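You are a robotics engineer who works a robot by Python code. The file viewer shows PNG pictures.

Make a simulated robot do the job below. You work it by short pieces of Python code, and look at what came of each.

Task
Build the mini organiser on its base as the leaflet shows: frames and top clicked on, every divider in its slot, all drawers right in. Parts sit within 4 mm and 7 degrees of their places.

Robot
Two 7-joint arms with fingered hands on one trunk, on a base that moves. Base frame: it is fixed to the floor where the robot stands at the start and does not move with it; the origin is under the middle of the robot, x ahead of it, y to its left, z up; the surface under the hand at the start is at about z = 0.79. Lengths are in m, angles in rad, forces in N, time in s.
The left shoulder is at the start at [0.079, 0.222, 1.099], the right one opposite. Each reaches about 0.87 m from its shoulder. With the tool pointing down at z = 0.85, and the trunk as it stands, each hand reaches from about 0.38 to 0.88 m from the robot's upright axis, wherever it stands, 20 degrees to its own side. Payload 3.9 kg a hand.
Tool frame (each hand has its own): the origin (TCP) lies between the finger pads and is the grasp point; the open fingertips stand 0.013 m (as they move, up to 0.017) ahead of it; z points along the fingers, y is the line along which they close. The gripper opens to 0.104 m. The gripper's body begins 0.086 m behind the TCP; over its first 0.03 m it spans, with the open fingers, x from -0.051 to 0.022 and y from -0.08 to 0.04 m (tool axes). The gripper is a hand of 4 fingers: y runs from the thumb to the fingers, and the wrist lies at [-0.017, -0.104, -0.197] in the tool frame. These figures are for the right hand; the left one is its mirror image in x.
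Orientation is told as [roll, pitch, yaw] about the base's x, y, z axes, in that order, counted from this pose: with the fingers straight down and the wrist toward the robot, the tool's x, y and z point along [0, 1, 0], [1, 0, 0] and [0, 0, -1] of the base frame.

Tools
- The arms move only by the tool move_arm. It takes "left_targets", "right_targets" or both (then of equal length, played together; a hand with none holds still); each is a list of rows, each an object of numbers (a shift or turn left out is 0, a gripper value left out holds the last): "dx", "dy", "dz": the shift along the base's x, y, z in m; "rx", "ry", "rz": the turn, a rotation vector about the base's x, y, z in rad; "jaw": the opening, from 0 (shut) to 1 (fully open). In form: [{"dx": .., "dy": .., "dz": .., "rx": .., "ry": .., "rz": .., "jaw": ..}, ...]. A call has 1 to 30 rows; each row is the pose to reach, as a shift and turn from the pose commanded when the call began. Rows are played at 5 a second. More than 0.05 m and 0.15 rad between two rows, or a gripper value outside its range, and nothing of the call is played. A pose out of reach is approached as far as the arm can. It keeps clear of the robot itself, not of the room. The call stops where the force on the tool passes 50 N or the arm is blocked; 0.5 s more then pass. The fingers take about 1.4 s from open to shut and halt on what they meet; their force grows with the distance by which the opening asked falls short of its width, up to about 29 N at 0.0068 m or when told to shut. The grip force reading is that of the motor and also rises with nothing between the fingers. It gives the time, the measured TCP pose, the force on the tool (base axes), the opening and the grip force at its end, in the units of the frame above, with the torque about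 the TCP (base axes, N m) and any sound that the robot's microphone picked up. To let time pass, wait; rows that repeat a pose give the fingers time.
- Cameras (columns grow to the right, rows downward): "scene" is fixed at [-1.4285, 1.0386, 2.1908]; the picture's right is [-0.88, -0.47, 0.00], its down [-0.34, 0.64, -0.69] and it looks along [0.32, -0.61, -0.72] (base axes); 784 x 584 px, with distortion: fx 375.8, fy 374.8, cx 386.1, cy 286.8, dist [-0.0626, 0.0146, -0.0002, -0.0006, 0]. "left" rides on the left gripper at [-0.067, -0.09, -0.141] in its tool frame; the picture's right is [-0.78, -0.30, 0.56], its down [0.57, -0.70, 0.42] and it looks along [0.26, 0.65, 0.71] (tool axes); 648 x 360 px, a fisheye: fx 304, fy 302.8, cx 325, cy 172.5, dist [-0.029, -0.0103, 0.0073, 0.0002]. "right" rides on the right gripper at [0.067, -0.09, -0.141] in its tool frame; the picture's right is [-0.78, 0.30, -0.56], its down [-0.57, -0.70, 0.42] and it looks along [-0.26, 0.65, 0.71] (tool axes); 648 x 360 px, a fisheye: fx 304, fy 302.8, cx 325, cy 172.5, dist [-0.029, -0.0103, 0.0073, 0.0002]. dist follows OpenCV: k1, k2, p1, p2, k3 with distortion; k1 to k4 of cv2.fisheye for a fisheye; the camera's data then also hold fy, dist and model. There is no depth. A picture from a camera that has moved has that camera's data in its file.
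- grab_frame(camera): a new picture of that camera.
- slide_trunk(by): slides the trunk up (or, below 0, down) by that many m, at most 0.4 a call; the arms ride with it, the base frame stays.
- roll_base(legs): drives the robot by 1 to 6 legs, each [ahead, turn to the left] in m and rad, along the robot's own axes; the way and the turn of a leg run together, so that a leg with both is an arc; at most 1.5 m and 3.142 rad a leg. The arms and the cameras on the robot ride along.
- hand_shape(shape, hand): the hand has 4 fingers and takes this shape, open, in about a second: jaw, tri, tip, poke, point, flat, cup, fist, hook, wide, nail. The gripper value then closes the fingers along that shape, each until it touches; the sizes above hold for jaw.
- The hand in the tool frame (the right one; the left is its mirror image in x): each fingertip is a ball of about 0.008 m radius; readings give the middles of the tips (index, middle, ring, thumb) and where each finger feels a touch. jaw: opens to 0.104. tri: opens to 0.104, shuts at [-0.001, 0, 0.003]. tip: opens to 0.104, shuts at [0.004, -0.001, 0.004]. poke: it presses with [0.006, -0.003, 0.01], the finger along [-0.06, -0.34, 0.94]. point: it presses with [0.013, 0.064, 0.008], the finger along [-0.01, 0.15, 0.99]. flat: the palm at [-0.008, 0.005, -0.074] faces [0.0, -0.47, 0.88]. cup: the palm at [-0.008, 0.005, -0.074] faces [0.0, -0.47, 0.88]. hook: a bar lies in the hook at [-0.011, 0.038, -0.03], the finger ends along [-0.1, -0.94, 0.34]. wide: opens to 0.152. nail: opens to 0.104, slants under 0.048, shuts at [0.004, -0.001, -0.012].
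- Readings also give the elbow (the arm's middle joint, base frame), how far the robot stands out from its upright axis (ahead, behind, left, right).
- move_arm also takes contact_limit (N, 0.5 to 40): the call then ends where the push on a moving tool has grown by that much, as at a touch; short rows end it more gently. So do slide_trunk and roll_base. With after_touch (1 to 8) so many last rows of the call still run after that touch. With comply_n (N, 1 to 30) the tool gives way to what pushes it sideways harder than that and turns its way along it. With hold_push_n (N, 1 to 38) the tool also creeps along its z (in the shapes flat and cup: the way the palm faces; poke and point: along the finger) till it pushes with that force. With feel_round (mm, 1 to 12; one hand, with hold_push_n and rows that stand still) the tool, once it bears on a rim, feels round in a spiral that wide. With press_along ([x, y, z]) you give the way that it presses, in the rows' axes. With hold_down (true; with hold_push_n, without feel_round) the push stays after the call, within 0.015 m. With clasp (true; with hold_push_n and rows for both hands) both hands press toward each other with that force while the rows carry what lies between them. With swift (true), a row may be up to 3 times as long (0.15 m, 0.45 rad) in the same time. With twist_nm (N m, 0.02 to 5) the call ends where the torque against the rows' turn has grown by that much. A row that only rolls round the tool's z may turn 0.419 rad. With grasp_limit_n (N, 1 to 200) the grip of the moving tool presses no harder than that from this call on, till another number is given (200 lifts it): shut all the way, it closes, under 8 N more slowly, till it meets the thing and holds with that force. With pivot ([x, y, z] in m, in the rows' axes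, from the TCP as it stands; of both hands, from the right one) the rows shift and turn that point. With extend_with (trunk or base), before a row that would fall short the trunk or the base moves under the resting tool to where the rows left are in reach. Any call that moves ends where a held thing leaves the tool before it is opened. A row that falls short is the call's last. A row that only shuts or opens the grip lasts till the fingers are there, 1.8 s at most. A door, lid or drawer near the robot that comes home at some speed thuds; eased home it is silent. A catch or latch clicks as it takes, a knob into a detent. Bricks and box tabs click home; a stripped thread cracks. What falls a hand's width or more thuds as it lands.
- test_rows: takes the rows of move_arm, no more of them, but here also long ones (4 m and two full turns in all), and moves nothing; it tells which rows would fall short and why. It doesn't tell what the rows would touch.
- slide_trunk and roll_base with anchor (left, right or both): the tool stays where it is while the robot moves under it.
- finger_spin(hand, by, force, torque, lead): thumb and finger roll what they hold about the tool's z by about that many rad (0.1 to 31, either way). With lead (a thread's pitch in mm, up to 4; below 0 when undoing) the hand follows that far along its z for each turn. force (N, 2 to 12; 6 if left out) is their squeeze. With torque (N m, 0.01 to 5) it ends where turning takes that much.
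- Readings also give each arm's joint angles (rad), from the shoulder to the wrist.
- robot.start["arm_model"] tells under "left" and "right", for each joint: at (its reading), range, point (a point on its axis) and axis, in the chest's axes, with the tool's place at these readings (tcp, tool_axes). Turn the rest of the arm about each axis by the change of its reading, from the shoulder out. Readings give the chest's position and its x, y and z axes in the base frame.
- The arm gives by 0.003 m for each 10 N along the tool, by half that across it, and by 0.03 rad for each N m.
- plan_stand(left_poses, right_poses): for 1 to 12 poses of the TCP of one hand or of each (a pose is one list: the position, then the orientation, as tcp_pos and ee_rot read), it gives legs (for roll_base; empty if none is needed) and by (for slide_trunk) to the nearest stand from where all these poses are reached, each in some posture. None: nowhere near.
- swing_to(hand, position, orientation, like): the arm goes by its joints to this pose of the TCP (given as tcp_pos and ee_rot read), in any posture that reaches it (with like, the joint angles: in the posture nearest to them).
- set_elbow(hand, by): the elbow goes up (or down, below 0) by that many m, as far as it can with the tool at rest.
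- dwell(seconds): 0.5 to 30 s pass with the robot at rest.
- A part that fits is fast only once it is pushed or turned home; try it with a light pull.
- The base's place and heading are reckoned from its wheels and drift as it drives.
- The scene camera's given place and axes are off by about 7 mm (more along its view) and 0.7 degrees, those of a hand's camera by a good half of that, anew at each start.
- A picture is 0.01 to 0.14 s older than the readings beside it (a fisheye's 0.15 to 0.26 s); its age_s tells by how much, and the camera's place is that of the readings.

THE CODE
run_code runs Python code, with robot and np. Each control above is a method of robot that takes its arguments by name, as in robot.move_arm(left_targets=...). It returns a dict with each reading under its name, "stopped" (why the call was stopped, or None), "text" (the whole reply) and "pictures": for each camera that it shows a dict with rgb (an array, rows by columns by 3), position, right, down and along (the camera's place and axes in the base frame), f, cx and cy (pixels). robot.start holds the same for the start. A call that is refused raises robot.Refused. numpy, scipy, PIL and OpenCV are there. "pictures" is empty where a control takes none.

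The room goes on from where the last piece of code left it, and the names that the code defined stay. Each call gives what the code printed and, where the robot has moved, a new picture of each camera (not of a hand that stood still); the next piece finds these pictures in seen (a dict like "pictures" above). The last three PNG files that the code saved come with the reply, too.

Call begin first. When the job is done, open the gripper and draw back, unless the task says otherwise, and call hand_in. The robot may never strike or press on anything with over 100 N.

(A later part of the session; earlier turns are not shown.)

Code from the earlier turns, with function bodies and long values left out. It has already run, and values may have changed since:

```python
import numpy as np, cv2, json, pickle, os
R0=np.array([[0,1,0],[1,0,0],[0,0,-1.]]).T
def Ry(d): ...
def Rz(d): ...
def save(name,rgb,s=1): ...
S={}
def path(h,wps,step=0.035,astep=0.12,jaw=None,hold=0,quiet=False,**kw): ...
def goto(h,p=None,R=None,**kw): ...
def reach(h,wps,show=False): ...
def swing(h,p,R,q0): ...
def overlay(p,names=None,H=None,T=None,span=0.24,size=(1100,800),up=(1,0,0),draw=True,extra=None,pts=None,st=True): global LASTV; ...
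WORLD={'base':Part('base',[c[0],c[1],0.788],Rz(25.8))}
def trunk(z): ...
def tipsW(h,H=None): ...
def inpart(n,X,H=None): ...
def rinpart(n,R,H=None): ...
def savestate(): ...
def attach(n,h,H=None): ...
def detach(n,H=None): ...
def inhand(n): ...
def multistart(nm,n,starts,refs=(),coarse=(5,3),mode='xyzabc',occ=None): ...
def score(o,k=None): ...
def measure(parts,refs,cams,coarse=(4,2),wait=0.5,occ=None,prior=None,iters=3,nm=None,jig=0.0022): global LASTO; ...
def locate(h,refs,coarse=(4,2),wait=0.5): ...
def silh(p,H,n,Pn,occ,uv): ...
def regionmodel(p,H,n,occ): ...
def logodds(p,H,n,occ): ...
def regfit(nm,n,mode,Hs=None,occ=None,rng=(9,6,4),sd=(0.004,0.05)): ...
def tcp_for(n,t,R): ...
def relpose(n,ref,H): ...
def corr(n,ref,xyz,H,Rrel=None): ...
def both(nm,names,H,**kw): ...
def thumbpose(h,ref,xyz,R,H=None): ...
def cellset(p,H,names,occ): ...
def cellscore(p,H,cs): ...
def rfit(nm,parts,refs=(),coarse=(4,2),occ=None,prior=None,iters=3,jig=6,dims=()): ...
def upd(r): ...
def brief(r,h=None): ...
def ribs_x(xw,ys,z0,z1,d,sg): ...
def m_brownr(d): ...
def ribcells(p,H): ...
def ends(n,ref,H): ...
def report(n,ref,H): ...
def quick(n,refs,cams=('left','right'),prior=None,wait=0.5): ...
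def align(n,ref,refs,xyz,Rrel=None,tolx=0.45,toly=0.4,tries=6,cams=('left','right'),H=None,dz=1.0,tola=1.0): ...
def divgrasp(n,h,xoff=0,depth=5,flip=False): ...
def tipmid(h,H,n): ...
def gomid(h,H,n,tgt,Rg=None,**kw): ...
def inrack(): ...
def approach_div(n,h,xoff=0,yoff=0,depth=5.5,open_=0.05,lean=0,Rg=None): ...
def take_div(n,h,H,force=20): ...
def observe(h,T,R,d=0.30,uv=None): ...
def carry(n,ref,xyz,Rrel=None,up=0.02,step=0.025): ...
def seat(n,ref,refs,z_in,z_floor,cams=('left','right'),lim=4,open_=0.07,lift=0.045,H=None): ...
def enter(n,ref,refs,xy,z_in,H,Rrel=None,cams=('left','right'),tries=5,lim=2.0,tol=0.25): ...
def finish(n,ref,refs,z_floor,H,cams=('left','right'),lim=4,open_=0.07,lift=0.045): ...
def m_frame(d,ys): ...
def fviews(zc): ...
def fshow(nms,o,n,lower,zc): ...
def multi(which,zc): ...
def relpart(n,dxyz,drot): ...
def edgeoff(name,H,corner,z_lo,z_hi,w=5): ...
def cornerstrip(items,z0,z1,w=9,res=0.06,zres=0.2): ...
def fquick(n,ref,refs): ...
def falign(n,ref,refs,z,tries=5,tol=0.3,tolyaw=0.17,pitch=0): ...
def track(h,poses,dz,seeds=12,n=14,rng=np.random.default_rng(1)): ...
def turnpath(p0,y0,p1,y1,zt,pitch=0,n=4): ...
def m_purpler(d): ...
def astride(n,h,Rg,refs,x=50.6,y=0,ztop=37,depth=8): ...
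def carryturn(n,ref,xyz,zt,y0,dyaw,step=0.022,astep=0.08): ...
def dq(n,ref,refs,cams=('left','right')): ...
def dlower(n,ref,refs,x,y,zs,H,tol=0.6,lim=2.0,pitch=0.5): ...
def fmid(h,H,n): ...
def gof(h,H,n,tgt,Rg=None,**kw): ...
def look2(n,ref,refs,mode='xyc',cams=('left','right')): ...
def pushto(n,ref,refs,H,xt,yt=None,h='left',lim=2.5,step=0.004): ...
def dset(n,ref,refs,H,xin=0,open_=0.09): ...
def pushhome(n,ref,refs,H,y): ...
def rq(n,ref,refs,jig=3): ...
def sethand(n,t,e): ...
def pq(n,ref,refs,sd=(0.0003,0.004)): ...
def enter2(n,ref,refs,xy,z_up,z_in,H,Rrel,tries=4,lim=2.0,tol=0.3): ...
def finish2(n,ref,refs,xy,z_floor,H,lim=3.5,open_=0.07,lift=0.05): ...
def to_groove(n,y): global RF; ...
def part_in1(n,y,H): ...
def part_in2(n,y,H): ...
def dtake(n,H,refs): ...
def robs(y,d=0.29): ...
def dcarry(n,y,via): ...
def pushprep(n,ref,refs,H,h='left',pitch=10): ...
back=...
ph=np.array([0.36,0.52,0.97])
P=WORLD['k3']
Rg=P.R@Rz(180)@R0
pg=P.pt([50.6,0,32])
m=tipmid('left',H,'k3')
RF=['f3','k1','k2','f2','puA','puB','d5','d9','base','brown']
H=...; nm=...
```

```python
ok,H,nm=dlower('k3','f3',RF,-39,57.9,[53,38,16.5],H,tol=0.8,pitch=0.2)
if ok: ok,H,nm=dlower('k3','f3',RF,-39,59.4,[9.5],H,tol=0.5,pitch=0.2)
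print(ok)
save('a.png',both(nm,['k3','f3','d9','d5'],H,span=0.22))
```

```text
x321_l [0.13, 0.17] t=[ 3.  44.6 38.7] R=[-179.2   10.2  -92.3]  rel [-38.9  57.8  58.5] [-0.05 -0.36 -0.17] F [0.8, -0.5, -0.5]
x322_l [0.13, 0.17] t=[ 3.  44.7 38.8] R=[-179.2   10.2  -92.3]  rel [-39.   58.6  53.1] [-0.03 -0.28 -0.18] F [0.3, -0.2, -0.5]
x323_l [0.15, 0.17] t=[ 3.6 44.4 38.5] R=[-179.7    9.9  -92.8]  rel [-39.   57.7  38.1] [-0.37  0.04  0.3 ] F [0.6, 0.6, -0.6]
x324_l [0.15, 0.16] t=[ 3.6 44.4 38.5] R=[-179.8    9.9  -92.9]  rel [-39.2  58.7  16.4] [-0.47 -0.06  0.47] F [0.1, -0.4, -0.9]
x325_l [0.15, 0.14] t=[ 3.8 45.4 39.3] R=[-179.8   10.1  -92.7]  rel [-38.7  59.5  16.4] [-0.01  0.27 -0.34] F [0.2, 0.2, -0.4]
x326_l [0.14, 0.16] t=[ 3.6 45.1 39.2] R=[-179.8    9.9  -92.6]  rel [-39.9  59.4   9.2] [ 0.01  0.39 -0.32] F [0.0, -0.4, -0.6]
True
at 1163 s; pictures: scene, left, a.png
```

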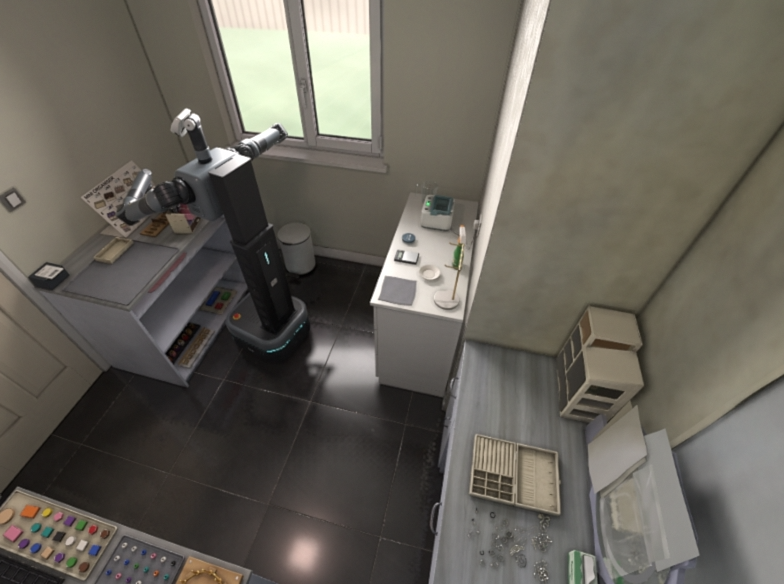

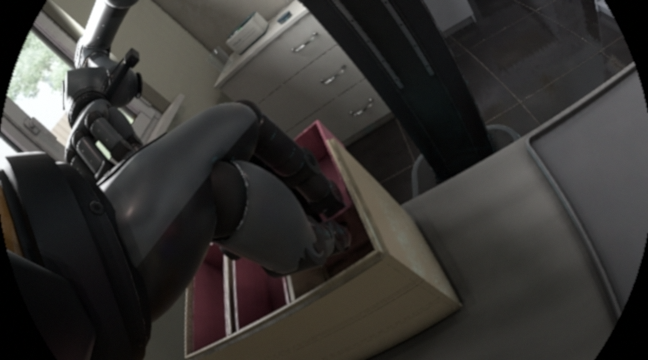

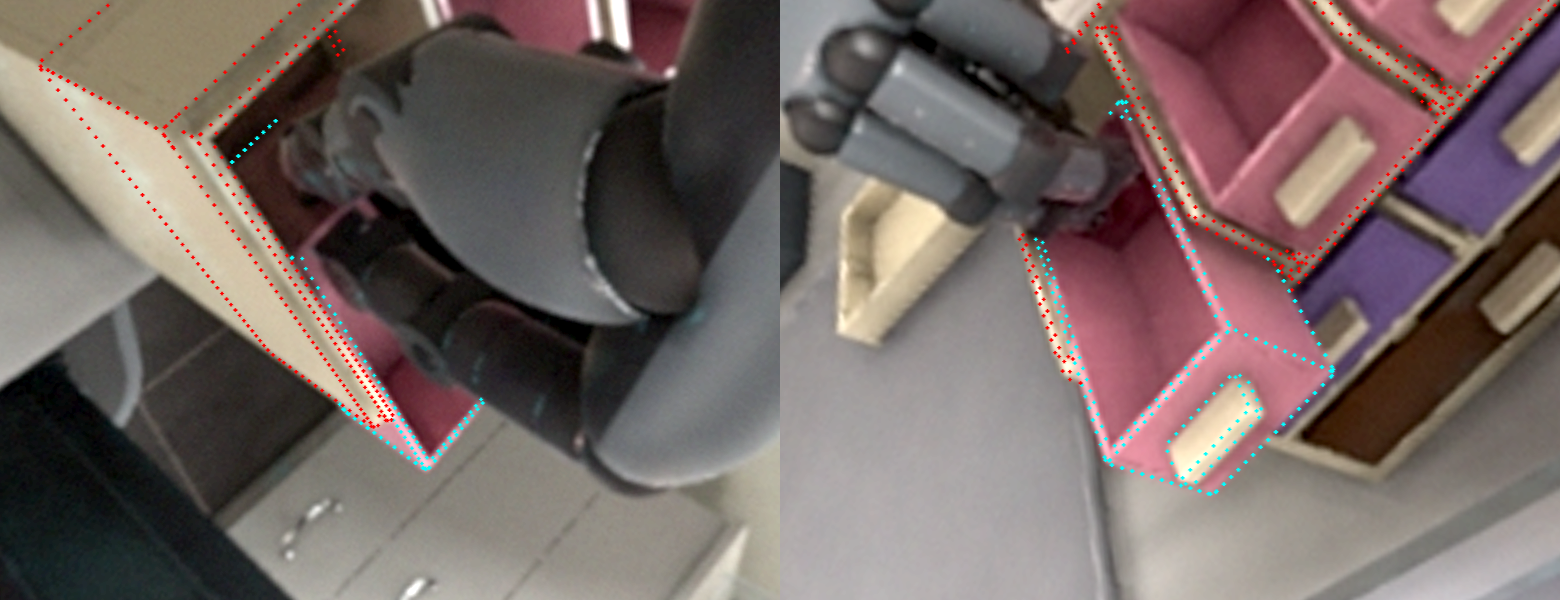

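```python
H,nm=dset('k3','f3',RF,H,xin=2)
```

```text
t=1164.6 | STOP: stopped in row 3 (left hand): the force on the tool changed by as much as was asked; the commanded pose now li | l p=[456.8, 27.9, 920.3] rpy=[0.6, -10.3, -157.6] F=[-0.1, -1.0, -0.1] gap=0.0 gf=28.5 | touch [[-7, 2, 4], [10, 2, 2], None, [0, -2, 4]]
x327_l [0.13, 0.16] t=[ 3.6 45.2 38.8] R=[-179.6    9.7  -92.5]  rel [-38.8  59.1   8.1] [ 0.13  0.53 -0.42] F [-0.2, 0.2, 0.6]
t=1166.9 | l p=[456.9, 27.9, 920.0] rpy=[0.6, -10.3, -157.6] F=[-0.02, 0.03, 0.1] gap=8.6 gf=0.0
t=1168.7 | l p=[456.7, 26.2, 956.7] rpy=[0.7, -10.4, -157.6] F=[-0.3, 0.4, -0.7] gap=8.1 gf=0.0
measure ['x328_l', 'x328_r'] [(506, 0.16), (445, 0.16)] shift [[-1.5, -0.6, -0.3], [-1.2, -0.3, -1.0]] 612 621 612 615 615 577
   k3 [409.6   2.  888.8] [ 0.   0.  24.9] moved [-0.  -0.1  0.2] [ 0.   0.  -0.7] se [0.1 0.1 0.1 0.  0.  2.1]
(array([-38.8582,  59.0192,   7.3253]), array([ 0.    ,  0.    , -0.6889]))
at 1169 s; pictures: scene, left
```

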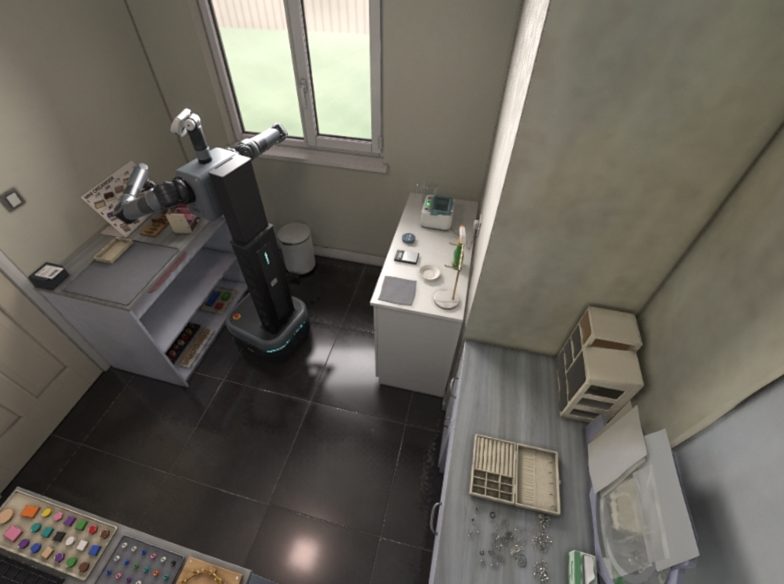

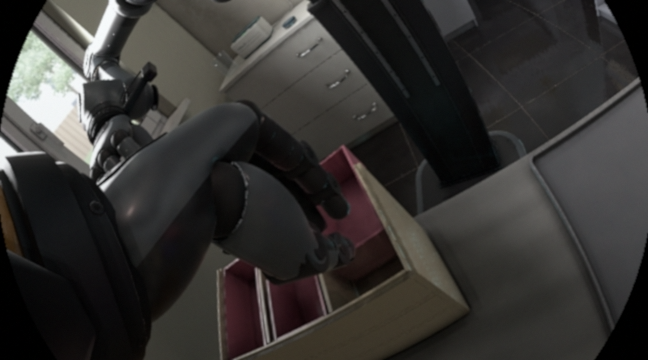

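```python
H,nm,t=pushprep('k3','f3',RF,H)
print(fmid('f3') if True else None)
```

```text
measure ['x329_l', 'x329_r'] [(296, 0.16), (404, 0.16)] shift [[-0.9, -1.1, -1.4], [-1.5, -0.7, -0.7]] 514 521 496 521
   k3 [409.6   2.3 888.8] [ 0.    0.   24.88] moved [-0.1  0.3  0. ] [ 0.  0. -0.] se [0.1 0.1 0.  0.  0.  1.5]
   in f3 [-38.8  59.3   7.3] [ 0.    0.   -0.71] fingers [-79.1  -0.6  60.4]
t=1175.4 | l p=[366.1, -14.4, 923.2] rpy=[-0.2, 10.3, -154.4] F=[-0.2, -0.2, 0.6] gap=40.6 gf=0.1
measure ['x330_l', 'x330_r'] [(310, 0.17), (359, 0.18)] shift [[-0.5, -1.2, -0.5], [-1.3, -0.5, -0.8]] 481 493 481 493
   k3 [409.4   2.2 888.8] [ 0.    0.   24.97] moved [-0.2 -0.1  0. ] [0.  0.  0.1] se [0.1 0.1 0.  0.  0.  1.5]
   in f3 [-39.   59.3   7.3] [ 0.    0.   -0.62] fingers [-76.3   0.7  24.8]
Traceback (most recent call last):
  File "code183", line 2, in <module>
    print(fmid('f3') if True else None)
          ~~~~^^^^^^
TypeError: fmid() missing 2 required positional arguments: 'H' and 'n'
at 1176 s; pictures: scene, left
```

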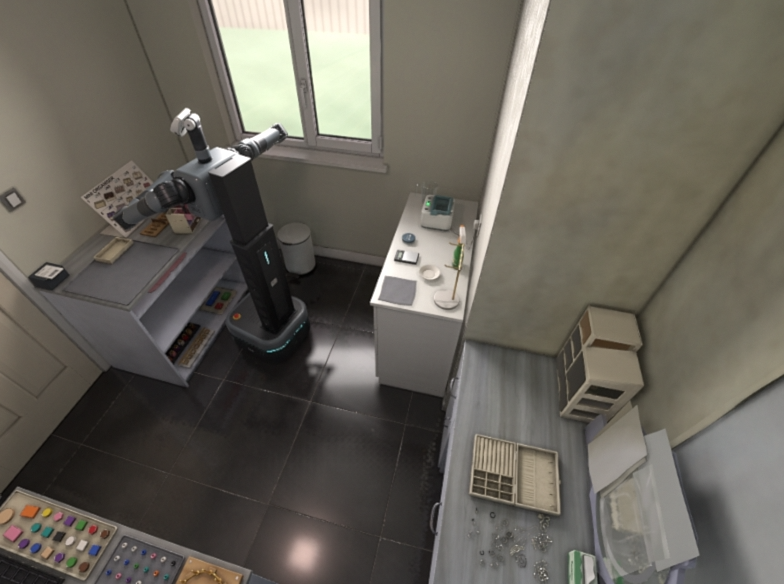

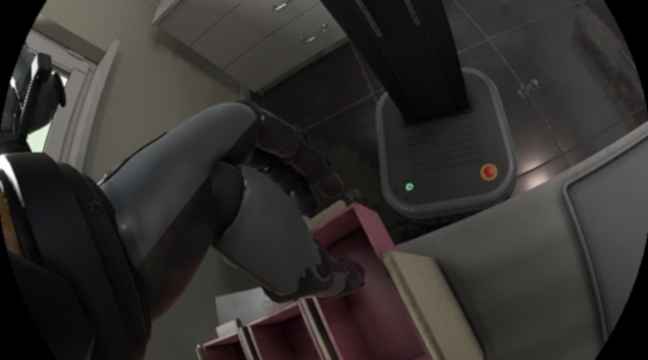

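```python
ok,H,nm=pushhome('k3','f3',RF,H,59.4)
print(ok)
```

```text
t=1178.5 | l p=[399.9, 2.1, 922.7] rpy=[-0.2, 10.3, -154.4] F=[0.6, 0.1, 0.4] gap=41.0 gf=0.2
measure ['x331_l', 'x331_r'] [(371, 0.13), (354, 0.17)] shift [[-2.1, -1.6, -1.0], [-1.3, -0.6, -0.9]] 511 527 515 527
   k3 [438.6  16.4 888.8] [ 0.    0.   25.94] moved [-0.5  0.   0. ] [0. 0. 1.] se [0.1 0.1 0.  0.  0.  1.8]
   in f3 [-6.5 59.6  7.3] [0.   0.   0.35] fingers [-72.4   1.1  24.4]
t=1180.2 | l p=[405.0, 2.4, 921.7] rpy=[-0.2, 10.3, -154.4] F=[-0.3, -1.0, 0.1] gap=41.0 gf=0.0 | touch [[-10, 24, 5], [11, 24, 5], None, None]
measure ['x332_l', 'x332_r'] [(376, 0.14), (326, 0.17)] shift [[-0.9, -1.5, -0.6], [-1.2, -0.6, -1.0]] 514 518 514 521
   k3 [443.3  18.2 888.8] [ 0.    0.   26.33] moved [1. 0. 0.] [0.  0.  0.4] se [0.7 0.4 0.  0.  0.  3. ]
   in f3 [-1.5 59.1  7.3] [0.   0.   0.74] fingers [-71.8   1.6  23.7]
t=1184.3 | l p=[399.6, -0.7, 982.5] rpy=[-0.2, 10.3, -154.4] F=[-0.1, 0.2, -1.2] gap=43.0 gf=0.0
measure ['x333_l', 'x333_r'] [(265, 0.16), (408, 0.18)] shift [[-0.9, -0.2, -0.9], [-1.0, -0.3, -0.9]] 564 563 564 563 517 563
   k3 [442.8  18.  888.7] [ 0.    0.   26.13] moved [-0.4 -0.2 -0.2] [ 0.   0.  -0.2] se [0.1 0.1 0.1 0.  0.  1.9]
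(array([-1.9742, 59.1605,  7.1724]), array([0.    , 0.    , 0.5412]))
True
at 1185 s; pictures: scene, left
```

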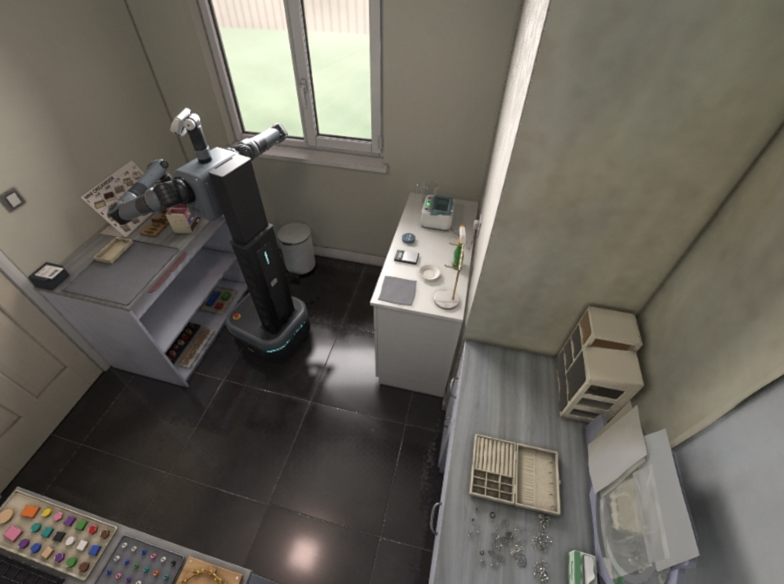

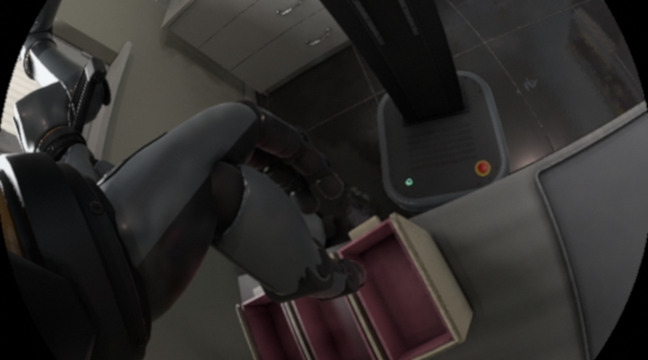

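View /workdir/runs/start0/lib1.py

```text
     1	
     2	import numpy as np, cv2, json, pickle, os
     3	from PIL import Image, ImageDraw
     4	from scipy.spatial.transform import Rotation as Rot, Slerp
     5	from scipy.optimize import least_squares
     6	np.set_printoptions(precision=4, suppress=True, linewidth=160)
     7	R0=np.array([[0,1,0],[1,0,0],[0,0,-1.]]).T
     8	def rpy2R(rpy): return Rot.from_euler('xyz',rpy).as_matrix()@R0
     9	def R2rpy(R): return Rot.from_matrix(R@R0.T).as_euler('xyz')
    10	def RV(v): return Rot.from_rotvec(np.array(v,float)).as_matrix()
    11	def Rx(d): return RV([np.radians(d),0,0])
    12	def Ry(d): return RV([0,np.radians(d),0])
    13	def Rz(d): return RV([0,0,np.radians(d)])
    14	def unit(v):
    15	    v=np.array(v,float); return v/np.linalg.norm(v)
    16	def ortho(M):
    17	    u,s,vt=np.linalg.svd(M); return u@vt
    18	def camR(p): return ortho(np.stack([p['right'],p['down'],p['along']],1))
    19	def proj(p,X):
    20	    X=np.asarray(X,float); sh=X.shape[:-1]
    21	    c=(X.reshape(-1,3)-p['position'])@camR(p)
    22	    return projc(p,c).reshape(sh+(2,))
    23	def projc(p,c):
    24	    k=p['dist']
    25	    if p['model']=='fisheye':
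    26	        r=np.hypot(c[:,0],c[:,1])+1e-12; th=np.arctan2(r,c[:,2]); th=np.minimum(th,1.7)
    27	        td=th*(1+k[0]*th**2+k[1]*th**4+k[2]*th**6+k[3]*th**8)
    28	        x=td*c[:,0]/r; y=td*c[:,1]/r
    29	    elif p['model']=='pin':
    30	        z=np.maximum(c[:,2],1e-6); x=c[:,0]/z; y=c[:,1]/z
    31	    else:
    32	        z=np.maximum(c[:,2],1e-6); a=c[:,0]/z; b=c[:,1]/z; r2=a*a+b*b
    33	        g=1+k[0]*r2+k[1]*r2**2+k[4]*r2**3
    34	        x=a*g+2*k[2]*a*b+k[3]*(r2+2*a*a); y=b*g+k[2]*(r2+2*b*b)+2*k[3]*a*b
    35	    return np.stack([p['f']*x+p['cx'],p['fy']*y+p['cy']],1)
    36	def rayc(p,uv):
    37	    uv=np.asarray(uv,float).reshape(-1,2); k=p['dist']
    38	    x=(uv[:,0]-p['cx'])/p['f']; y=(uv[:,1]-p['cy'])/p['fy']
    39	    if p['model']=='fisheye':
    40	        td=np.hypot(x,y)+1e-12; th=td.copy()
    41	        for _ in range(15): th=td/(1+k[0]*th**2+k[1]*th**4+k[2]*th**6+k[3]*th**8)
    42	        d=np.stack([np.sin(th)*x/td,np.sin(th)*y/td,np.cos(th)],1)
    43	    elif p['model']=='pin':
    44	        d=np.stack([x,y,np.ones_like(x)],1)
    45	    else:
    46	        a=x.copy(); b=y.copy()
    47	        for _ in range(20):
    48	            r2=a*a+b*b; g=1+k[0]*r2+k[1]*r2**2+k[4]*r2**3
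    49	            a=(x-2*k[2]*a*b-k[3]*(r2+2*a*a))/g; b=(y-k[2]*(r2+2*b*b)-2*k[3]*a*b)/g
    50	        d=np.stack([a,b,np.ones_like(a)],1)
    51	    return d/np.linalg.norm(d,axis=1,keepdims=True)
    52	def ray(p,uv):
    53	    uv=np.asarray(uv,float); return (rayc(p,uv)@camR(p).T).reshape(uv.shape[:-1]+(3,))
    54	def onz(p,uv,z):
    55	    d=ray(p,uv); t=(z-p['position'][2])/d[...,2]; return p['position']+d*t[...,None]
    56	def onplane(p,uv,p0,n):
    57	    d=ray(p,uv); n=np.array(n,float); t=((np.array(p0)-p['position'])@n)/(d@n); return p['position']+d*np.asarray(t)[...,None]
    58	def tri(obs):
    59	    A=np.zeros((3,3)); b=np.zeros(3)
    60	    for p,uv in obs:
    61	        d=ray(p,uv); M=np.eye(3)-np.outer(d,d); A+=M; b+=M@p['position']
    62	    X=np.linalg.solve(A,b)
    63	    return X,[round(float(np.linalg.norm(proj(p,X)-uv)),2) for p,uv in obs]
    64	def save(name,rgb,s=1):
    65	    im=Image.fromarray(np.clip(np.asarray(rgb),0,255).astype(np.uint8))
    66	    if s!=1: im=im.resize((int(im.width*s),int(im.height*s)),Image.BICUBIC)
    67	    im.save(name)
    68	def sample(p,uv):
    69	    return cv2.remap(np.asarray(p['rgb']),uv[...,0].astype(np.float32),uv[...,1].astype(np.float32),cv2.INTER_CUBIC)
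    70	def planeview(p,o,ex,ey,w,h,res):
    71	    u,v=np.meshgrid(np.arange(int(w/res))*res,np.arange(int(h/res))*res)
    72	    X=np.array(o)+u[...,None]*np.array(ex)+v[...,None]*np.array(ey)
    73	    return sample(p,proj(p,X))
    74	def virt(p,target,f=900,size=(1200,900),up=(0,0,1)):
    75	    a=unit(np.array(target)-p['position']); r=unit(np.cross(a,up)); d=np.cross(a,r)
    76	    q=dict(position=p['position'],right=r,down=d,along=a,f=f,fy=f,cx=size[0]/2,cy=size[1]/2,dist=None,model='pin')
    77	    u,v=np.meshgrid(np.arange(size[0]),np.arange(size[1]))
    78	    dd=ray(q,np.stack([u,v],-1))
    79	    q['rgb']=sample(p,proj(p,p['position']+dd)); return q
    80	def bright(rgb,g=0.7,k=1.0):
    81	    return np.clip(255*(np.clip(np.asarray(rgb).astype(float)*k,0,255)/255)**g,0,255).astype(np.uint8)
    82	
```

View /workdir/runs/start0/lib7.py

```text
     1	
     2	from scipy.spatial import cKDTree
     3	from scipy.special import ndtr
     4	from scipy.ndimage import map_coordinates, gaussian_filter1d
     5	SIG=globals().get('SIG',{'left':1.1,'right':0.85})
     6	def mount(h): return CP[h]+CR[h]@HE[h][:3], CR[h]@RV(HE[h][3:6])
     7	def box_edges(B):
     8	    lo,hi=B[:,:3],B[:,3:6]; E=[]
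     9	    for ax in range(3):
    10	        a,b=(ax+1)%3,(ax+2)%3
    11	        for i in(0,1):
    12	            for j in(0,1):
    13	                p=np.empty((len(B),2,3)); p[:,0,ax]=lo[:,ax]; p[:,1,ax]=hi[:,ax]
    14	                p[:,:,a]=(hi if i else lo)[:,a][:,None]; p[:,:,b]=(hi if j else lo)[:,b][:,None]; E.append(p)
    15	    return np.concatenate(E)
    16	def bx(x0,x1,y0,y1,z0,z1,tag=0): return [min(x0,x1),min(y0,y1),min(z0,z1),max(x0,x1),max(y0,y1),max(z0,z1),tag]
    17	class Part:
    18	    def __init__(s,kind,t,R,hand=None): s.kind=kind; s.t=np.array(t,float); s.R=np.array(R,float); s.hand=hand
    19	    def boxes(s,dim=None):
    20	        B=np.array(MODELS[s.kind](DIM if dim is None else dim),float); B[:,:6]*=1e-3; return B
    21	    def world(s,hands=None):
    22	        if s.hand is None: return s.t,s.R
    23	        p,R=hands[s.hand] if hands else pose(s.hand); return p+R@s.t,R@s.R
    24	    def pt(s,x,hands=None):
    25	        t,R=s.world(hands); return t+np.asarray(x,float)*1e-3@R.T
    26	    def copy(s): return Part(s.kind,s.t.copy(),s.R.copy(),s.hand)
    27	    def __repr__(s):
    28	        t,R=s.world(); return '%s%s t=%s rpy=%s'%(s.kind,'@'+s.hand if s.hand else '',np.round(t*1000,1),np.round(Rot.from_matrix(R).as_euler('xyz',degrees=True),2))
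    29	def hands_of(p):
    30	    h=p['cam']; R=camR(p)@CR[h].T; H={h:(p['position']-R@CP[h],R)}
    31	    o='left' if h=='right' else 'right'
    32	    if 'other' in p: H[o]=p['other']
    33	    elif 'S' in p: H[o]=(np.array(p['S'][o+'_tcp_pos']),rpy2R(p['S'][o+'_ee_rot']))
    34	    return H
    35	def cam_of(p,H):
    36	    h=p['cam']; mp,mR=mount(h); t,R=H[h]; Q=R@mR
    37	    q=dict(p); q.update(position=t+R@mp,right=Q[:,0],down=Q[:,1],along=Q[:,2],cor=True); return q
    38	def raycast(o,D,W):
    39	    best=np.full(len(D),1e9); fid=np.zeros(len(D),np.int64)
    40	    for k,(t,R,B) in enumerate(W):
    41	        c=R@((B[:,:3].min(0)+B[:,3:6].max(0))/2)+t-o; rad=np.linalg.norm(B[:,:3].min(0)-B[:,3:6].max(0))/2
    42	        idx=np.nonzero(c@c-(D@c)**2<rad*rad)[0]
    43	        if not len(idx): continue
    44	        oo=(o-t)@R; d=D[idx]@R; d=np.where(np.abs(d)<1e-12,1e-12,d)
    45	        a=(B[None,:,:3]-oo)/d[:,None]; b=(B[None,:,3:6]-oo)/d[:,None]
    46	        lo=np.minimum(a,b); tn=lo.max(2); tf=np.maximum(a,b).min(2)
    47	        tn=np.where((tn<=tf)&(tn>0),tn,1e9); j=(tn-B[:,6]*1e-7).argmin(1); ar=np.arange(len(idx)); tt=tn[ar,j]
    48	        ax=lo[ar,j].argmax(1); off=oo[ax]+tt*d[ar,ax]
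    49	        f=(((k+1)*4+ax)*8+B[j,6].astype(int))*1000000+np.where(tt<1e8,np.round(off*2e4+0.123),0).astype(np.int64)
    50	        m=tt<best[idx]; best[idx[m]]=tt[m]; fid[idx[m]]=f[m]
    51	    return best,fid
    52	def handmask(p,H=None):
    53	    h=p['cam']; m=np.zeros((360,648),np.uint8); H=H or hands_of(p); q=cam_of(p,H)
    54	    s=1 if h=='right' else -1
    55	    if 'S' in p: tips=np.array(p['S'][h+'_fingertips'])
    56	    else:
    57	        g=0.014 if p.get('shut') else 0.06; tips=np.array([[0.01*s,g,0.003],[-0.011*s,g,0.004],[-0.033*s,g,0],[0,-g,0.001]])
    58	    mir=(lambda P:np.array(P,float)) if h=='right' else (lambda P:np.array([[653-u,v+6] for u,v in P],float))
    59	    ang=np.linspace(0,2*np.pi,12); circ=np.stack([np.cos(ang),np.sin(ang)],1)
    60	    def ball(X,r,hh=h):
    61	        W=H[hh][0]+H[hh][1]@np.array(X); d=np.linalg.norm(W-q['position'])
    62	        if (W-q['position'])@q['along']<0.3*d: return np.zeros((0,2))
    63	        return proj(q,W)+circ*(r/d*310+3)
    64	    def hull(P):
    65	        if len(P)>2: cv2.fillConvexPoly(m,cv2.convexHull(np.round(P).astype(np.int32)),1)
    66	    hull(mir([(412,88),(440,90),(648,140),(648,360),(520,360),(440,240),(400,120)]))
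    67	    hull(np.vstack([mir([(410,90),(440,170)])]+[ball(t,0.009) for t in tips[:3]]+[ball(tips[0]+[0.002*s,0.012,-0.03],0.011)]))
    68	    hull(np.vstack([mir([(420,150),(470,240),(400,295),(375,190)]),ball(tips[3],0.011),ball(tips[3]+[0,-0.008,-0.028],0.017)]))
    69	    o='left' if h=='right' else 'right'
    70	    if 'S' in p:
    71	        tp=np.array(p['S'][o+'_fingertips']); so=-s
    72	        for t in tp[:3]: hull(np.vstack([ball(t,0.009,o),ball(t+[0,0.012,-0.03],0.012,o)]));hull(np.vstack([ball(t+[0,0.012,-0.03],0.012,o),ball([t[0],0.03,-0.07],0.016,o)]))
    73	        hull(np.vstack([ball(tp[3],0.011,o),ball(tp[3]+[0,-0.01,-0.03],0.017,o),ball([0,-0.04,-0.09],0.03,o)]))
    74	        hull(np.vstack([ball([-0.012*so,0.0,-0.08],0.045,o),ball([-0.017*so,-0.104,-0.197],0.06,o)]))
    75	    u,v=np.meshgrid(np.arange(648),np.arange(360))
    76	    m[(np.hypot(u-325,v-176)>312)|(u<3)|(u>644)|(v<3)|(v>356)]=1
    77	    for P in p.get('mask',[]): cv2.fillPoly(m,[np.array(P,np.int32)],1)
    78	    return m>0
    79	def visible(q,W,sp=3.0,mask=None,only=None):
    80	    EE=[];PK=[];EI=[]
    81	    for k,(t,R,B) in enumerate(W):
    82	        if only is not None and k not in only: continue
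    83	        E=box_edges(B)@R.T+t; EE.append(E); PK+=[k]*len(E); EI+=list(range(len(E)))
    84	    E=np.concatenate(EE); PK=np.array(PK); EI=np.array(EI)
    85	    uv=proj(q,E); L=np.minimum(np.linalg.norm(uv[:,1]-uv[:,0],axis=1),700); n=np.maximum(1,np.round(L/sp).astype(int))
    86	    e=np.repeat(np.arange(len(E)),n); s=np.concatenate([(np.arange(k)+0.5)/k for k in n])
    87	    X=E[e,0]+(E[e,1]-E[e,0])*s[:,None]; uv=proj(q,X)
    88	    ok=(uv[:,0]>2)&(uv[:,0]<645)&(uv[:,1]>2)&(uv[:,1]<357)
    89	    e,s,X,uv=e[ok],s[ok],X[ok],uv[ok]
    90	    if mask is not None:
    91	        ok=~mask[np.round(uv[:,1]).astype(int),np.round(uv[:,0]).astype(int)]; e,s,X,uv=e[ok],s[ok],X[ok],uv[ok]
    92	    if not len(e): return None
    93	    tg=proj(q,X+(E[e,1]-E[e,0])*1e-3)-uv; tg/=np.linalg.norm(tg,axis=1,keepdims=True)+1e-15; nr=np.stack([-tg[:,1],tg[:,0]],1)
    94	    o=q['position']; dist=np.linalg.norm(X-o,axis=1); N=len(e)
    95	    d,f=raycast(o,np.vstack([(X-o)/dist[:,None],ray(q,uv+nr*0.03),ray(q,uv-nr*0.03)]),W)
    96	    ok=(d[:N]>dist-2e-4)&(f[N:2*N]!=f[2*N:])&(np.minimum(np.abs(d[N:2*N]-dist),np.abs(d[2*N:]-dist))<0.002)
    97	    return dict(e=e[ok],pk=PK[e[ok]],ei=EI[e[ok]],s=s[ok],X=X[ok],uv=uv[ok],tg=tg[ok],n=nr[ok])
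    98	KM=4
    99	def profiles(V,fitk,mask,sig,sp=3.0):
   100	    uv,n,tg=V['uv'],V['n'],V['tg']; tree=cKDTree(uv); link=3.5*sig+1
   101	    nb=tree.query_ball_point(uv,3*link); I=[];J=[];Pp=[]
   102	    for i in range(len(uv)):
   103	        if V['pk'][i] not in fitk: continue
   104	        j=np.array(nb[i]); d=uv[j]-uv[i]; al=d@tg[i]; k=np.abs(al)<=sp*0.62; j=j[k]; d=d[k]; al=al[k]
   105	        c=n[j]@n[i]; par=np.abs(c)>0.9
   106	        p=np.where(par,(d*n[j]).sum(1)/np.where(par,c,1),d@n[i])
   107	        js=[i];ps=[0.0];es={V['e'][i]}
   108	        for a in np.argsort(np.abs(al)):
   109	            if not par[a] or V['e'][j[a]] in es: continue
   110	            es.add(V['e'][j[a]])
   111	            if min(abs(p[a]-x) for x in ps)<0.02: continue
   112	            js.append(j[a]);ps.append(p[a])
   113	        o=np.argsort(ps); js=np.array(js)[o]; ps=np.array(ps)[o]; a=b=int(np.nonzero(js==i)[0][0]); i0=a
   114	        while a>0 and ps[a]-ps[a-1]<link: a-=1
   115	        while b<len(ps)-1 and ps[b+1]-ps[b]<link: b+=1
   116	        js,ps=js[a:b+1],ps[a:b+1]
   117	        if len(js)>KM or ps[-1]-ps[0]>13: continue
   118	        if V['e'][i]!=min(V['e'][x] for x in js if V['pk'][x] in fitk): continue
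   119	        if np.any(~par&(p>ps[0]-link*0.7)&(p<ps[-1]+link*0.7)): continue
   120	        ends=np.round(uv[i]+np.outer([ps[0]-3,ps[-1]+3],n[i])).astype(int)
   121	        if mask[np.clip(ends[:,1],0,359),np.clip(ends[:,0],0,647)].any(): continue
   122	        I.append(i);J.append(np.r_[js,[-1]*(KM-len(js))]);Pp.append(np.r_[ps,[0]*(KM-len(js))])
   123	    return np.array(I,int),np.array(J,int).reshape(-1,KM),np.array(Pp).reshape(-1,KM)
   124	def getprof(p,uv,n,tg,x):
   125	    if '_lin' not in p: p['_lin']=np.asarray(p['rgb']).astype(np.float32)
   126	    out=0
   127	    for a in(-1,0,1):
   128	        P=uv[:,None]+x[...,None]*n[:,None]+a*tg[:,None]
   129	        out=out+cv2.remap(p['_lin'],P[...,0].astype(np.float32),P[...,1].astype(np.float32),cv2.INTER_CUBIC,borderMode=cv2.BORDER_REPLICATE)
	< truncated lines 130-136 >
   137	def fit(pics,parts,dims=(),occ=None,coarse=5,iters=4,free=True,sp_=0.0005,sw_=0.0008,show=True,apply=True,prior=None,refs=()):
   138	    """parts: {name:mode}; mode is a string of dofs from 'xyzabc' (world axes, hand axes for held parts); refs: fixed parts whose edges anchor the cameras"""
   139	    global DIM
   140	    pics=[PICS[p] if isinstance(p,str) else p for p in pics]
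   141	    names=list(parts)+[n for n in refs if n not in parts]; fitk=set(range(len(names)))
   142	    names+=[n for n in (occ if occ is not None else WORLD) if n not in names]
   143	    var=[('p',n,'xyzabc'.index(c)) for n in parts for c in parts[n]]+[('d',d,0) for d in dims]
   144	    H0={}; keys=[]
   145	    for i,p in enumerate(pics):
   146	        H=hands_of(p); sid=p.get('shot',id(p)); ks={}
   147	        for h in H:
   148	            if h==p['cam'] or any(WORLD[n].hand==h for n in names[:len(fitk)]):
   149	                if h==p['cam'] or (sid,h) not in H0: H0[(sid,h)]=H[h]
   150	                ks[h]=(sid,h)
   151	        keys.append(ks)
   152	    if free: var+=[('h',k,c) for k in H0 for c in range(6)]
   153	    vi={v:i for i,v in enumerate(var)}
   154	    sd=np.array([(0.01 if v[2]<3 else 0.1) if v[0]=='p' else 0.005 if v[0]=='d' else (sp_ if v[2]<3 else sw_) for v in var])
   155	    for k,s_ in (prior or {}).items():
   156	        for v in var:
   157	            if v[1]==k: sd[vi[v]]=s_ if np.isscalar(s_) else s_[v[2]]
   158	    P0={n:WORLD[n].copy() for n in names}; D0=dict(DIM); Hs=[hands_of(p) for p in pics]
   159	    def get6(x,a,b): return np.array([x[vi[(a,b,c)]] if (a,b,c) in vi else 0 for c in range(6)])
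   160	    def hands(x,i):
   161	        H=dict(Hs[i])
   162	        for h,k in keys[i].items():
   163	            e=get6(x,'h',k); H[h]=(H0[k][0]+e[:3],RV(e[3:])@H0[k][1])
   164	        return H
   165	    def partx(x,n):
   166	        if n not in parts: return P0[n]
   167	        e=get6(x,'p',n); return Part(P0[n].kind,P0[n].t+e[:3],RV(e[3:])@P0[n].R,P0[n].hand)
   168	    def dimx(x):
   169	        D=dict(D0)
   170	        for d in dims: D[d]=D0[d]+1000*x[vi[('d',d,0)]]
   171	        return D
   172	    def scene(x,i,ks=None):
   173	        H=hands(x,i); D=dimx(x); W=[]
   174	        for k,n in enumerate(names):
   175	            if ks is not None and k not in ks: W.append(None); continue
   176	            pt=partx(x,n)
   177	            if pt.hand and pt.hand not in H: W.append((np.array([9.,9,9]),np.eye(3),pt.boxes(D))); continue
   178	            W.append(pt.world(H)+(pt.boxes(D),))
   179	        return cam_of(pics[i],H),W,H
   180	    def uvs(x,i,V):
   181	        ks=set(V['pk'].tolist()); q,W,_=scene(x,i,ks); X=np.empty((len(V['s']),3))
   182	        for k in ks:
   183	            m=V['pk']==k; t,R,B=W[k]; E=box_edges(B)[V['ei'][m]]; X[m]=(E[:,0]+(E[:,1]-E[:,0])*V['s'][m,None])@R.T+t
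   184	        return proj(q,X)
   185	    def setup(x,i):
   186	        p=pics[i]; q,W,H=scene(x,i); mask=handmask(p,H); sig=SIG[p['cam']]
   187	        near=set(fitk)|{k for k in range(len(W)) if any(np.linalg.norm(W[k][0]-W[j][0])<0.16 for j in fitk)}
   188	        V=visible(q,W,mask=mask,only=near)
   189	        if V is None or len(V['s'])<3: return None
   190	        I,J,P=profiles(V,fitk,mask,sig)
   191	        if len(I)<3: return None
   192	        act=J>=0; used,inv=np.unique(np.where(act,J,J[:,:1]),return_inverse=True); inv=inv.reshape(J.shape); U={k:v[used] for k,v in V.items()}
   193	        u0=uvs(x,i,U); Jac=np.zeros((len(used),len(var)))
   194	        for a,v in enumerate(var):
   195	            if v[0]=='h' and v[1] not in keys[i].values(): continue
   196	            xx=x.copy(); xx[a]+=1e-5; Jac[:,a]=((uvs(xx,i,U)-u0)*U['n']).sum(1)/1e-5
   197	        c=(U['n'][inv]*V['n'][I][:,None]).sum(2); JP=Jac[inv]/np.where(act,c,1)[...,None]*act[...,None]
   198	        ctr=(np.where(act,P,1e3).min(1)+np.where(act,P,-1e3).max(1))/2
   199	        return dict(p=p,uv=V['uv'][I],n=V['n'][I],tg=V['tg'][I],P=P,act=act,JP=JP,sig=sig,ctr=ctr,own=(J==I[:,None]).argmax(1),pk=V['pk'][I],X=V['X'][I])
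   200	    x=np.zeros(len(var)); xs=np.arange(-10,10.01,0.5)
   201	    for cr in ([] if not coarse else [coarse] if np.isscalar(coarse) else coarse):
   202	        Es=[];Js=[];ns=int(cr*2); sh=np.arange(-ns,ns+1)*0.5
   203	        for i in range(len(pics)):
   204	            d=setup(x,i)
   205	            if d is None: continue
   206	            Y=getprof(d['p'],d['uv'],d['n'],d['tg'],d['ctr'][:,None]+np.arange(-20-ns,21+ns)*0.5)
   207	            A,w=design(d['ctr'][:,None]+xs,d['P'],d['act'],d['sig']); At=A.transpose(0,2,1)
   208	            Hi=np.linalg.inv(At@A+REG); A0=np.stack([w,w*xs],2); H0i=np.linalg.inv(A0.transpose(0,2,1)@A0); E=[]
   209	            for k in range(2*ns+1):
   210	                y=Y[:,k:k+41]*w[...,None]; b=At@y; b0=A0.transpose(0,2,1)@y; yy=(y*y).sum((1,2))
   211	                r1=yy-(b*(Hi@b)).sum((1,2)); r0=yy-(b0*(H0i@b0)).sum((1,2))
   212	                E.append(np.maximum(r0-r1,0)/(r1+0.1*r0+150))
   213	            Es.append(np.array(E).T); Js.append(d['JP'][np.arange(len(w)),d['own']])
   214	        E=np.vstack(Es)**2; Jm=np.vstack(Js); dx=np.zeros(len(var))
   215	        for sa in np.geomspace(cr*0.6,0.7,30):
   216	            w=E*np.exp(-0.5*((sh-(Jm@dx)[:,None])/sa)**2); sw=w.sum(1); m=(w@sh)/(sw+1e-9); wt=sw/(sw+2)/(1+(m-Jm@dx)**2/(2*sa*sa))/max(sa,1)**2
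   217	            dx=np.linalg.solve((Jm.T*wt)@Jm+np.diag(1/sd**2),(Jm.T*wt)@m-x/sd**2)
   218	        x=x+dx
   219	    info=[]
   220	    for it in range(iters):
   221	        ds=[setup(x,i) for i in range(len(pics))]
   222	        for d in ds:
   223	            if d: d['x']=d['ctr'][:,None]+xs; d['Y']=getprof(d['p'],d['uv'],d['n'],d['tg'],d['x'])
   224	        dx=np.zeros(len(var))
   225	        for inner in range(4):
   226	            Hh=np.diag(1/sd**2); g=-(x+dx)/sd**2; tot=0;cnt=0
   227	            for d in ds:
   228	                if not d: continue
   229	                P=d['P']+d['JP']@dx; sig=d['sig']; A,w=design(d['x'],P,d['act'],sig); At=A.transpose(0,2,1); Hi=np.linalg.inv(At@A+REG)
   230	                y=d['Y']*w[...,None]; c=Hi@(At@y); r=y-A@c
   231	                Gd=-np.exp(-0.5*((d['x'][...,None]-P[:,None])/sig)**2)/(2.5066*sig)*d['act'][:,None]*w[...,None]
   232	                Gp=Gd-A@(Hi@(At@Gd)); a=c[:,3:]
   233	                Hp=(Gp.transpose(0,2,1)@Gp)*(a@a.transpose(0,2,1)); gp=((Gp.transpose(0,2,1)@r)*a).sum(2)
   234	                rss=(r*r).sum((1,2)); h1=Hp.sum((1,2)); off=gp.sum(1)/(h1+1e-6)
   235	                wt=1/(rss*0.5+60+0.03*np.trace(Hp,axis1=1,axis2=2))/(1+(off/0.5)**2)
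   236	                d['off']=off; d['w']=wt*h1; d['rss']=rss; d['h1']=h1
   237	                JP=d['JP']; Hh=Hh+np.einsum('nkv,nku->vu',JP*wt[:,None,None],Hp@JP,optimize=True); g=g+np.einsum('nkv,nk->v',JP,gp*wt[:,None])
   238	            dx=dx+np.linalg.solve(Hh,g)
   239	        x=x+dx
   240	    se=np.sqrt(np.diag(np.linalg.inv(Hh)))
   241	    out=dict(H=[hands(x,i) for i in range(len(pics))],parts={n:partx(x,n) for n in parts},dim=dimx(x),ds=ds,pics=pics,x=x,var=var,se=se)
   242	    if apply:
   243	        for n in parts: WORLD[n]=out['parts'][n]
   244	        DIM.update({d:float(out['dim'][d]) for d in dims})
   245	    if show:
   246	        for n in parts: print(n,out['parts'][n],'d',np.round(get6(x,'p',n)*1000,1),'se',np.round(get6(se,'p',n)*1000,1))
   247	        if dims: print({d:'%.2f+-%.2f'%(out['dim'][d],se[vi[('d',d,0)]]*1000) for d in dims})
   248	        print('pics',[None if not d else (len(d['w']),round(float(np.sqrt((d['w']*d['off']**2).sum()/d['w'].sum())),2)) for d in ds], 'hand shift',[round(float(np.linalg.norm(get6(x,'h',k)[:3])*1000),1) for k in H0] if free else '')
   249	    return out
   250	def overlay(p,names=None,H=None,T=None,span=0.24,size=(1100,800),up=(1,0,0),draw=True,extra=None,pts=None,st=True):
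   251	    p=PICS[p] if isinstance(p,str) else p; H=H or hands_of(p); q=cam_of(p,H)
   252	    alln=[n for n in WORLD if not(WORLD[n].hand and WORLD[n].hand not in H)]; names=names or alln
   253	    W=[WORLD[n].world(H)+(WORLD[n].boxes(),) for n in alln]
   254	    if T is None:
   255	        t,R,B=W[alln.index(names[0])]; T=t+R@((B[:,:3].min(0)+B[:,3:6].max(0))/2)
   256	    v=virt(q,T,size[0]*np.linalg.norm(np.array(T)-q['position'])/span,size,up); im=stretch(v['rgb'],0.5,99.8) if st else bright(v['rgb']); im=np.ascontiguousarray(im)
   257	    if draw:
   258	        V=visible(q,W,sp=3.0*min(1,span/0.2),mask=handmask(p,H),only={alln.index(n) for n in names})
   259	        if V is not None:
   260	            for u,k in zip(proj(v,V['X']),V['pk']):
   261	                if np.abs(u).max()<1e4: cv2.circle(im,(int(u[0]*8),int(u[1]*8)),10,(0,255,255) if WORLD[alln[k]].hand else (255,0,0),-1,cv2.LINE_AA,3)
   262	    if pts is not None:
   263	        for u in proj(v,np.array(pts)).reshape(-1,2): cv2.drawMarker(im,(int(round(u[0])),int(round(u[1]))),(0,255,0),cv2.MARKER_CROSS,12,1)
   264	    global LASTV; LASTV=v
   265	    return im
   266	
```

View /workdir/runs/start0/lib18.py

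```text
     1	def fit(pics,parts,dims=(),occ=None,coarse=5,iters=4,free=True,sp_=0.0005,sw_=0.0008,show=True,apply=True,prior=None,refs=()):
     2	    """parts: {name:mode}; mode is a string of dofs from 'xyzabc' (world axes, hand axes for held parts); refs: fixed parts whose edges anchor the cameras"""
     3	    global DIM
     4	    pics=[PICS[p] if isinstance(p,str) else p for p in pics]
     5	    names=list(parts)+[n for n in refs if n not in parts]; fitk=set(range(len(names)))
     6	    names+=[n for n in (occ if occ is not None else WORLD) if n not in names]
     7	    var=[('p',n,'xyzabc'.index(c)) for n in parts for c in parts[n]]+[('d',d,0) for d in dims]
     8	    H0={}; keys=[]
     9	    for i,p in enumerate(pics):
    10	        H=hands_of(p); sid=p.get('shot',id(p)); ks={}
    11	        for h in H:
    12	            if h==p['cam'] or any(WORLD[n].hand==h for n in names[:len(fitk)]):
    13	                k_=(p.get('sid',{}).get(h,sid),h)
    14	                if h==p['cam'] or k_ not in H0: H0[k_]=H[h]
    15	                ks[h]=k_
    16	        keys.append(ks)
    17	    if free: var+=[('h',k,c) for k in H0 for c in range(6)]
    18	    vi={v:i for i,v in enumerate(var)}
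    19	    sd=np.array([(0.01 if v[2]<3 else 0.1) if v[0]=='p' else 0.005 if v[0]=='d' else (sp_ if v[2]<3 else sw_) for v in var])
    20	    for k,s_ in (prior or {}).items():
    21	        for v in var:
    22	            if v[1]==k: sd[vi[v]]=s_ if np.isscalar(s_) else s_[v[2]]
    23	    P0={n:WORLD[n].copy() for n in names}; D0=dict(DIM); Hs=[hands_of(p) for p in pics]
    24	    def get6(x,a,b): return np.array([x[vi[(a,b,c)]] if (a,b,c) in vi else 0 for c in range(6)])
    25	    def hands(x,i):
    26	        H=dict(Hs[i])
    27	        for h,k in keys[i].items():
    28	            e=get6(x,'h',k); H[h]=(H0[k][0]+e[:3],RV(e[3:])@H0[k][1])
    29	        return H
    30	    def partx(x,n):
    31	        if n not in parts: return P0[n]
    32	        e=get6(x,'p',n); return Part(P0[n].kind,P0[n].t+e[:3],RV(e[3:])@P0[n].R,P0[n].hand)
    33	    def dimx(x):
    34	        D=dict(D0)
    35	        for d in dims: D[d]=D0[d]+1000*x[vi[('d',d,0)]]
    36	        return D
    37	    def scene(x,i,ks=None):
    38	        H=hands(x,i); D=dimx(x); W=[]
    39	        for k,n in enumerate(names):
    40	            if ks is not None and k not in ks: W.append(None); continue
    41	            pt=partx(x,n)
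    42	            if pt.hand and pt.hand not in H: W.append((np.array([9.,9,9]),np.eye(3),pt.boxes(D))); continue
    43	            W.append(pt.world(H)+(pt.boxes(D),))
    44	        return cam_of(pics[i],H),W,H
    45	    def uvs(x,i,V):
    46	        ks=set(V['pk'].tolist()); q,W,_=scene(x,i,ks); X=np.empty((len(V['s']),3))
    47	        for k in ks:
    48	            m=V['pk']==k; t,R,B=W[k]; E=box_edges(B)[V['ei'][m]]; X[m]=(E[:,0]+(E[:,1]-E[:,0])*V['s'][m,None])@R.T+t
    49	        return proj(q,X)
    50	    def setup(x,i):
    51	        p=pics[i]; q,W,H=scene(x,i); mask=handmask(p,H); sig=SIG[p['cam']]
    52	        near=set(fitk)|{k for k in range(len(W)) if any(np.linalg.norm(W[k][0]-W[j][0])<0.16 for j in fitk)}
    53	        V=visible(q,W,mask=mask,only=near)
    54	        if V is None or len(V['s'])<3: return None
    55	        I,J,P=profiles(V,fitk,mask,sig)
    56	        if len(I)<3: return None
    57	        act=J>=0; used,inv=np.unique(np.where(act,J,J[:,:1]),return_inverse=True); inv=inv.reshape(J.shape); U={k:v[used] for k,v in V.items()}
    58	        u0=uvs(x,i,U); Jac=np.zeros((len(used),len(var)))
    59	        for a,v in enumerate(var):
    60	            if v[0]=='h' and v[1] not in keys[i].values(): continue
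    61	            xx=x.copy(); xx[a]+=1e-5; Jac[:,a]=((uvs(xx,i,U)-u0)*U['n']).sum(1)/1e-5
    62	        c=(U['n'][inv]*V['n'][I][:,None]).sum(2); JP=Jac[inv]/np.where(act,c,1)[...,None]*act[...,None]
    63	        ctr=(np.where(act,P,1e3).min(1)+np.where(act,P,-1e3).max(1))/2
    64	        return dict(p=p,uv=V['uv'][I],n=V['n'][I],tg=V['tg'][I],P=P,act=act,JP=JP,sig=sig,ctr=ctr,own=(J==I[:,None]).argmax(1),pk=V['pk'][I],X=V['X'][I])
    65	    x=np.zeros(len(var)); xs=np.arange(-10,10.01,0.5)
    66	    for cr in ([] if not coarse else [coarse] if np.isscalar(coarse) else coarse):
    67	        Es=[];Js=[];ns=int(cr*2); sh=np.arange(-ns,ns+1)*0.5
    68	        for i in range(len(pics)):
    69	            d=setup(x,i)
    70	            if d is None: continue
    71	            Y=getprof(d['p'],d['uv'],d['n'],d['tg'],d['ctr'][:,None]+np.arange(-20-ns,21+ns)*0.5)
    72	            A,w=design(d['ctr'][:,None]+xs,d['P'],d['act'],d['sig']); At=A.transpose(0,2,1)
    73	            Hi=np.linalg.inv(At@A+REG); A0=np.stack([w,w*xs],2); H0i=np.linalg.inv(A0.transpose(0,2,1)@A0); E=[]
    74	            for k in range(2*ns+1):
    75	                y=Y[:,k:k+41]*w[...,None]; b=At@y; b0=A0.transpose(0,2,1)@y; yy=(y*y).sum((1,2))
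    76	                r1=yy-(b*(Hi@b)).sum((1,2)); r0=yy-(b0*(H0i@b0)).sum((1,2))
    77	                E.append(np.maximum(r0-r1,0)/(r1+0.1*r0+150))
    78	            Es.append(np.array(E).T); Js.append(d['JP'][np.arange(len(w)),d['own']])
    79	        E=np.vstack(Es)**2; Jm=np.vstack(Js); dx=np.zeros(len(var))
    80	        for sa in np.geomspace(cr*0.6,0.7,30):
    81	            w=E*np.exp(-0.5*((sh-(Jm@dx)[:,None])/sa)**2); sw=w.sum(1); m=(w@sh)/(sw+1e-9); wt=sw/(sw+2)/(1+(m-Jm@dx)**2/(2*sa*sa))/max(sa,1)**2
    82	            dx=np.linalg.solve((Jm.T*wt)@Jm+np.diag(1/sd**2),(Jm.T*wt)@m-x/sd**2)
    83	        x=x+dx
    84	    info=[]
    85	    for it in range(iters):
    86	        ds=[setup(x,i) for i in range(len(pics))]
    87	        for d in ds:
    88	            if d: d['x']=d['ctr'][:,None]+xs; d['Y']=getprof(d['p'],d['uv'],d['n'],d['tg'],d['x'])
    89	        dx=np.zeros(len(var))
    90	        for inner in range(4):
    91	            Hh=np.diag(1/sd**2); g=-(x+dx)/sd**2; tot=0;cnt=0
    92	            for d in ds:
    93	                if not d: continue
    94	                P=d['P']+d['JP']@dx; sig=d['sig']; A,w=design(d['x'],P,d['act'],sig); At=A.transpose(0,2,1); Hi=np.linalg.inv(At@A+REG)
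    95	                y=d['Y']*w[...,None]; c=Hi@(At@y); r=y-A@c
    96	                Gd=-np.exp(-0.5*((d['x'][...,None]-P[:,None])/sig)**2)/(2.5066*sig)*d['act'][:,None]*w[...,None]
    97	                Gp=Gd-A@(Hi@(At@Gd)); a=c[:,3:]
    98	                Hp=(Gp.transpose(0,2,1)@Gp)*(a@a.transpose(0,2,1)); gp=((Gp.transpose(0,2,1)@r)*a).sum(2)
    99	                rss=(r*r).sum((1,2)); h1=Hp.sum((1,2)); off=gp.sum(1)/(h1+1e-6)
   100	                wt=1/(rss*0.5+60+0.03*np.trace(Hp,axis1=1,axis2=2))/(1+(off/0.5)**2)
   101	                d['off']=off; d['w']=wt*h1; d['rss']=rss; d['h1']=h1
   102	                JP=d['JP']; Hh=Hh+np.einsum('nkv,nku->vu',JP*wt[:,None,None],Hp@JP,optimize=True); g=g+np.einsum('nkv,nk->v',JP,gp*wt[:,None])
   103	            dx=dx+np.linalg.solve(Hh,g)
   104	        x=x+dx
   105	    se=np.sqrt(np.diag(np.linalg.inv(Hh)))
   106	    out=dict(H=[hands(x,i) for i in range(len(pics))],parts={n:partx(x,n) for n in parts},dim=dimx(x),ds=ds,pics=pics,x=x,var=var,se=se)
   107	    if apply:
   108	        for n in parts: WORLD[n]=out['parts'][n]
   109	        DIM.update({d:float(out['dim'][d]) for d in dims})
   110	    if show:
   111	        for n in parts: print(n,out['parts'][n],'d',np.round(get6(x,'p',n)*1000,1),'se',np.round(get6(se,'p',n)*1000,1))
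   112	        if dims: print({d:'%.2f+-%.2f'%(out['dim'][d],se[vi[('d',d,0)]]*1000) for d in dims})
   113	        print('pics',[None if not d else (len(d['w']),round(float(np.sqrt((d['w']*d['off']**2).sum()/d['w'].sum())),2)) for d in ds], 'hand shift',[round(float(np.linalg.norm(get6(x,'h',k)[:3])*1000),1) for k in H0] if free else '')
   114	    return out
   115	
```

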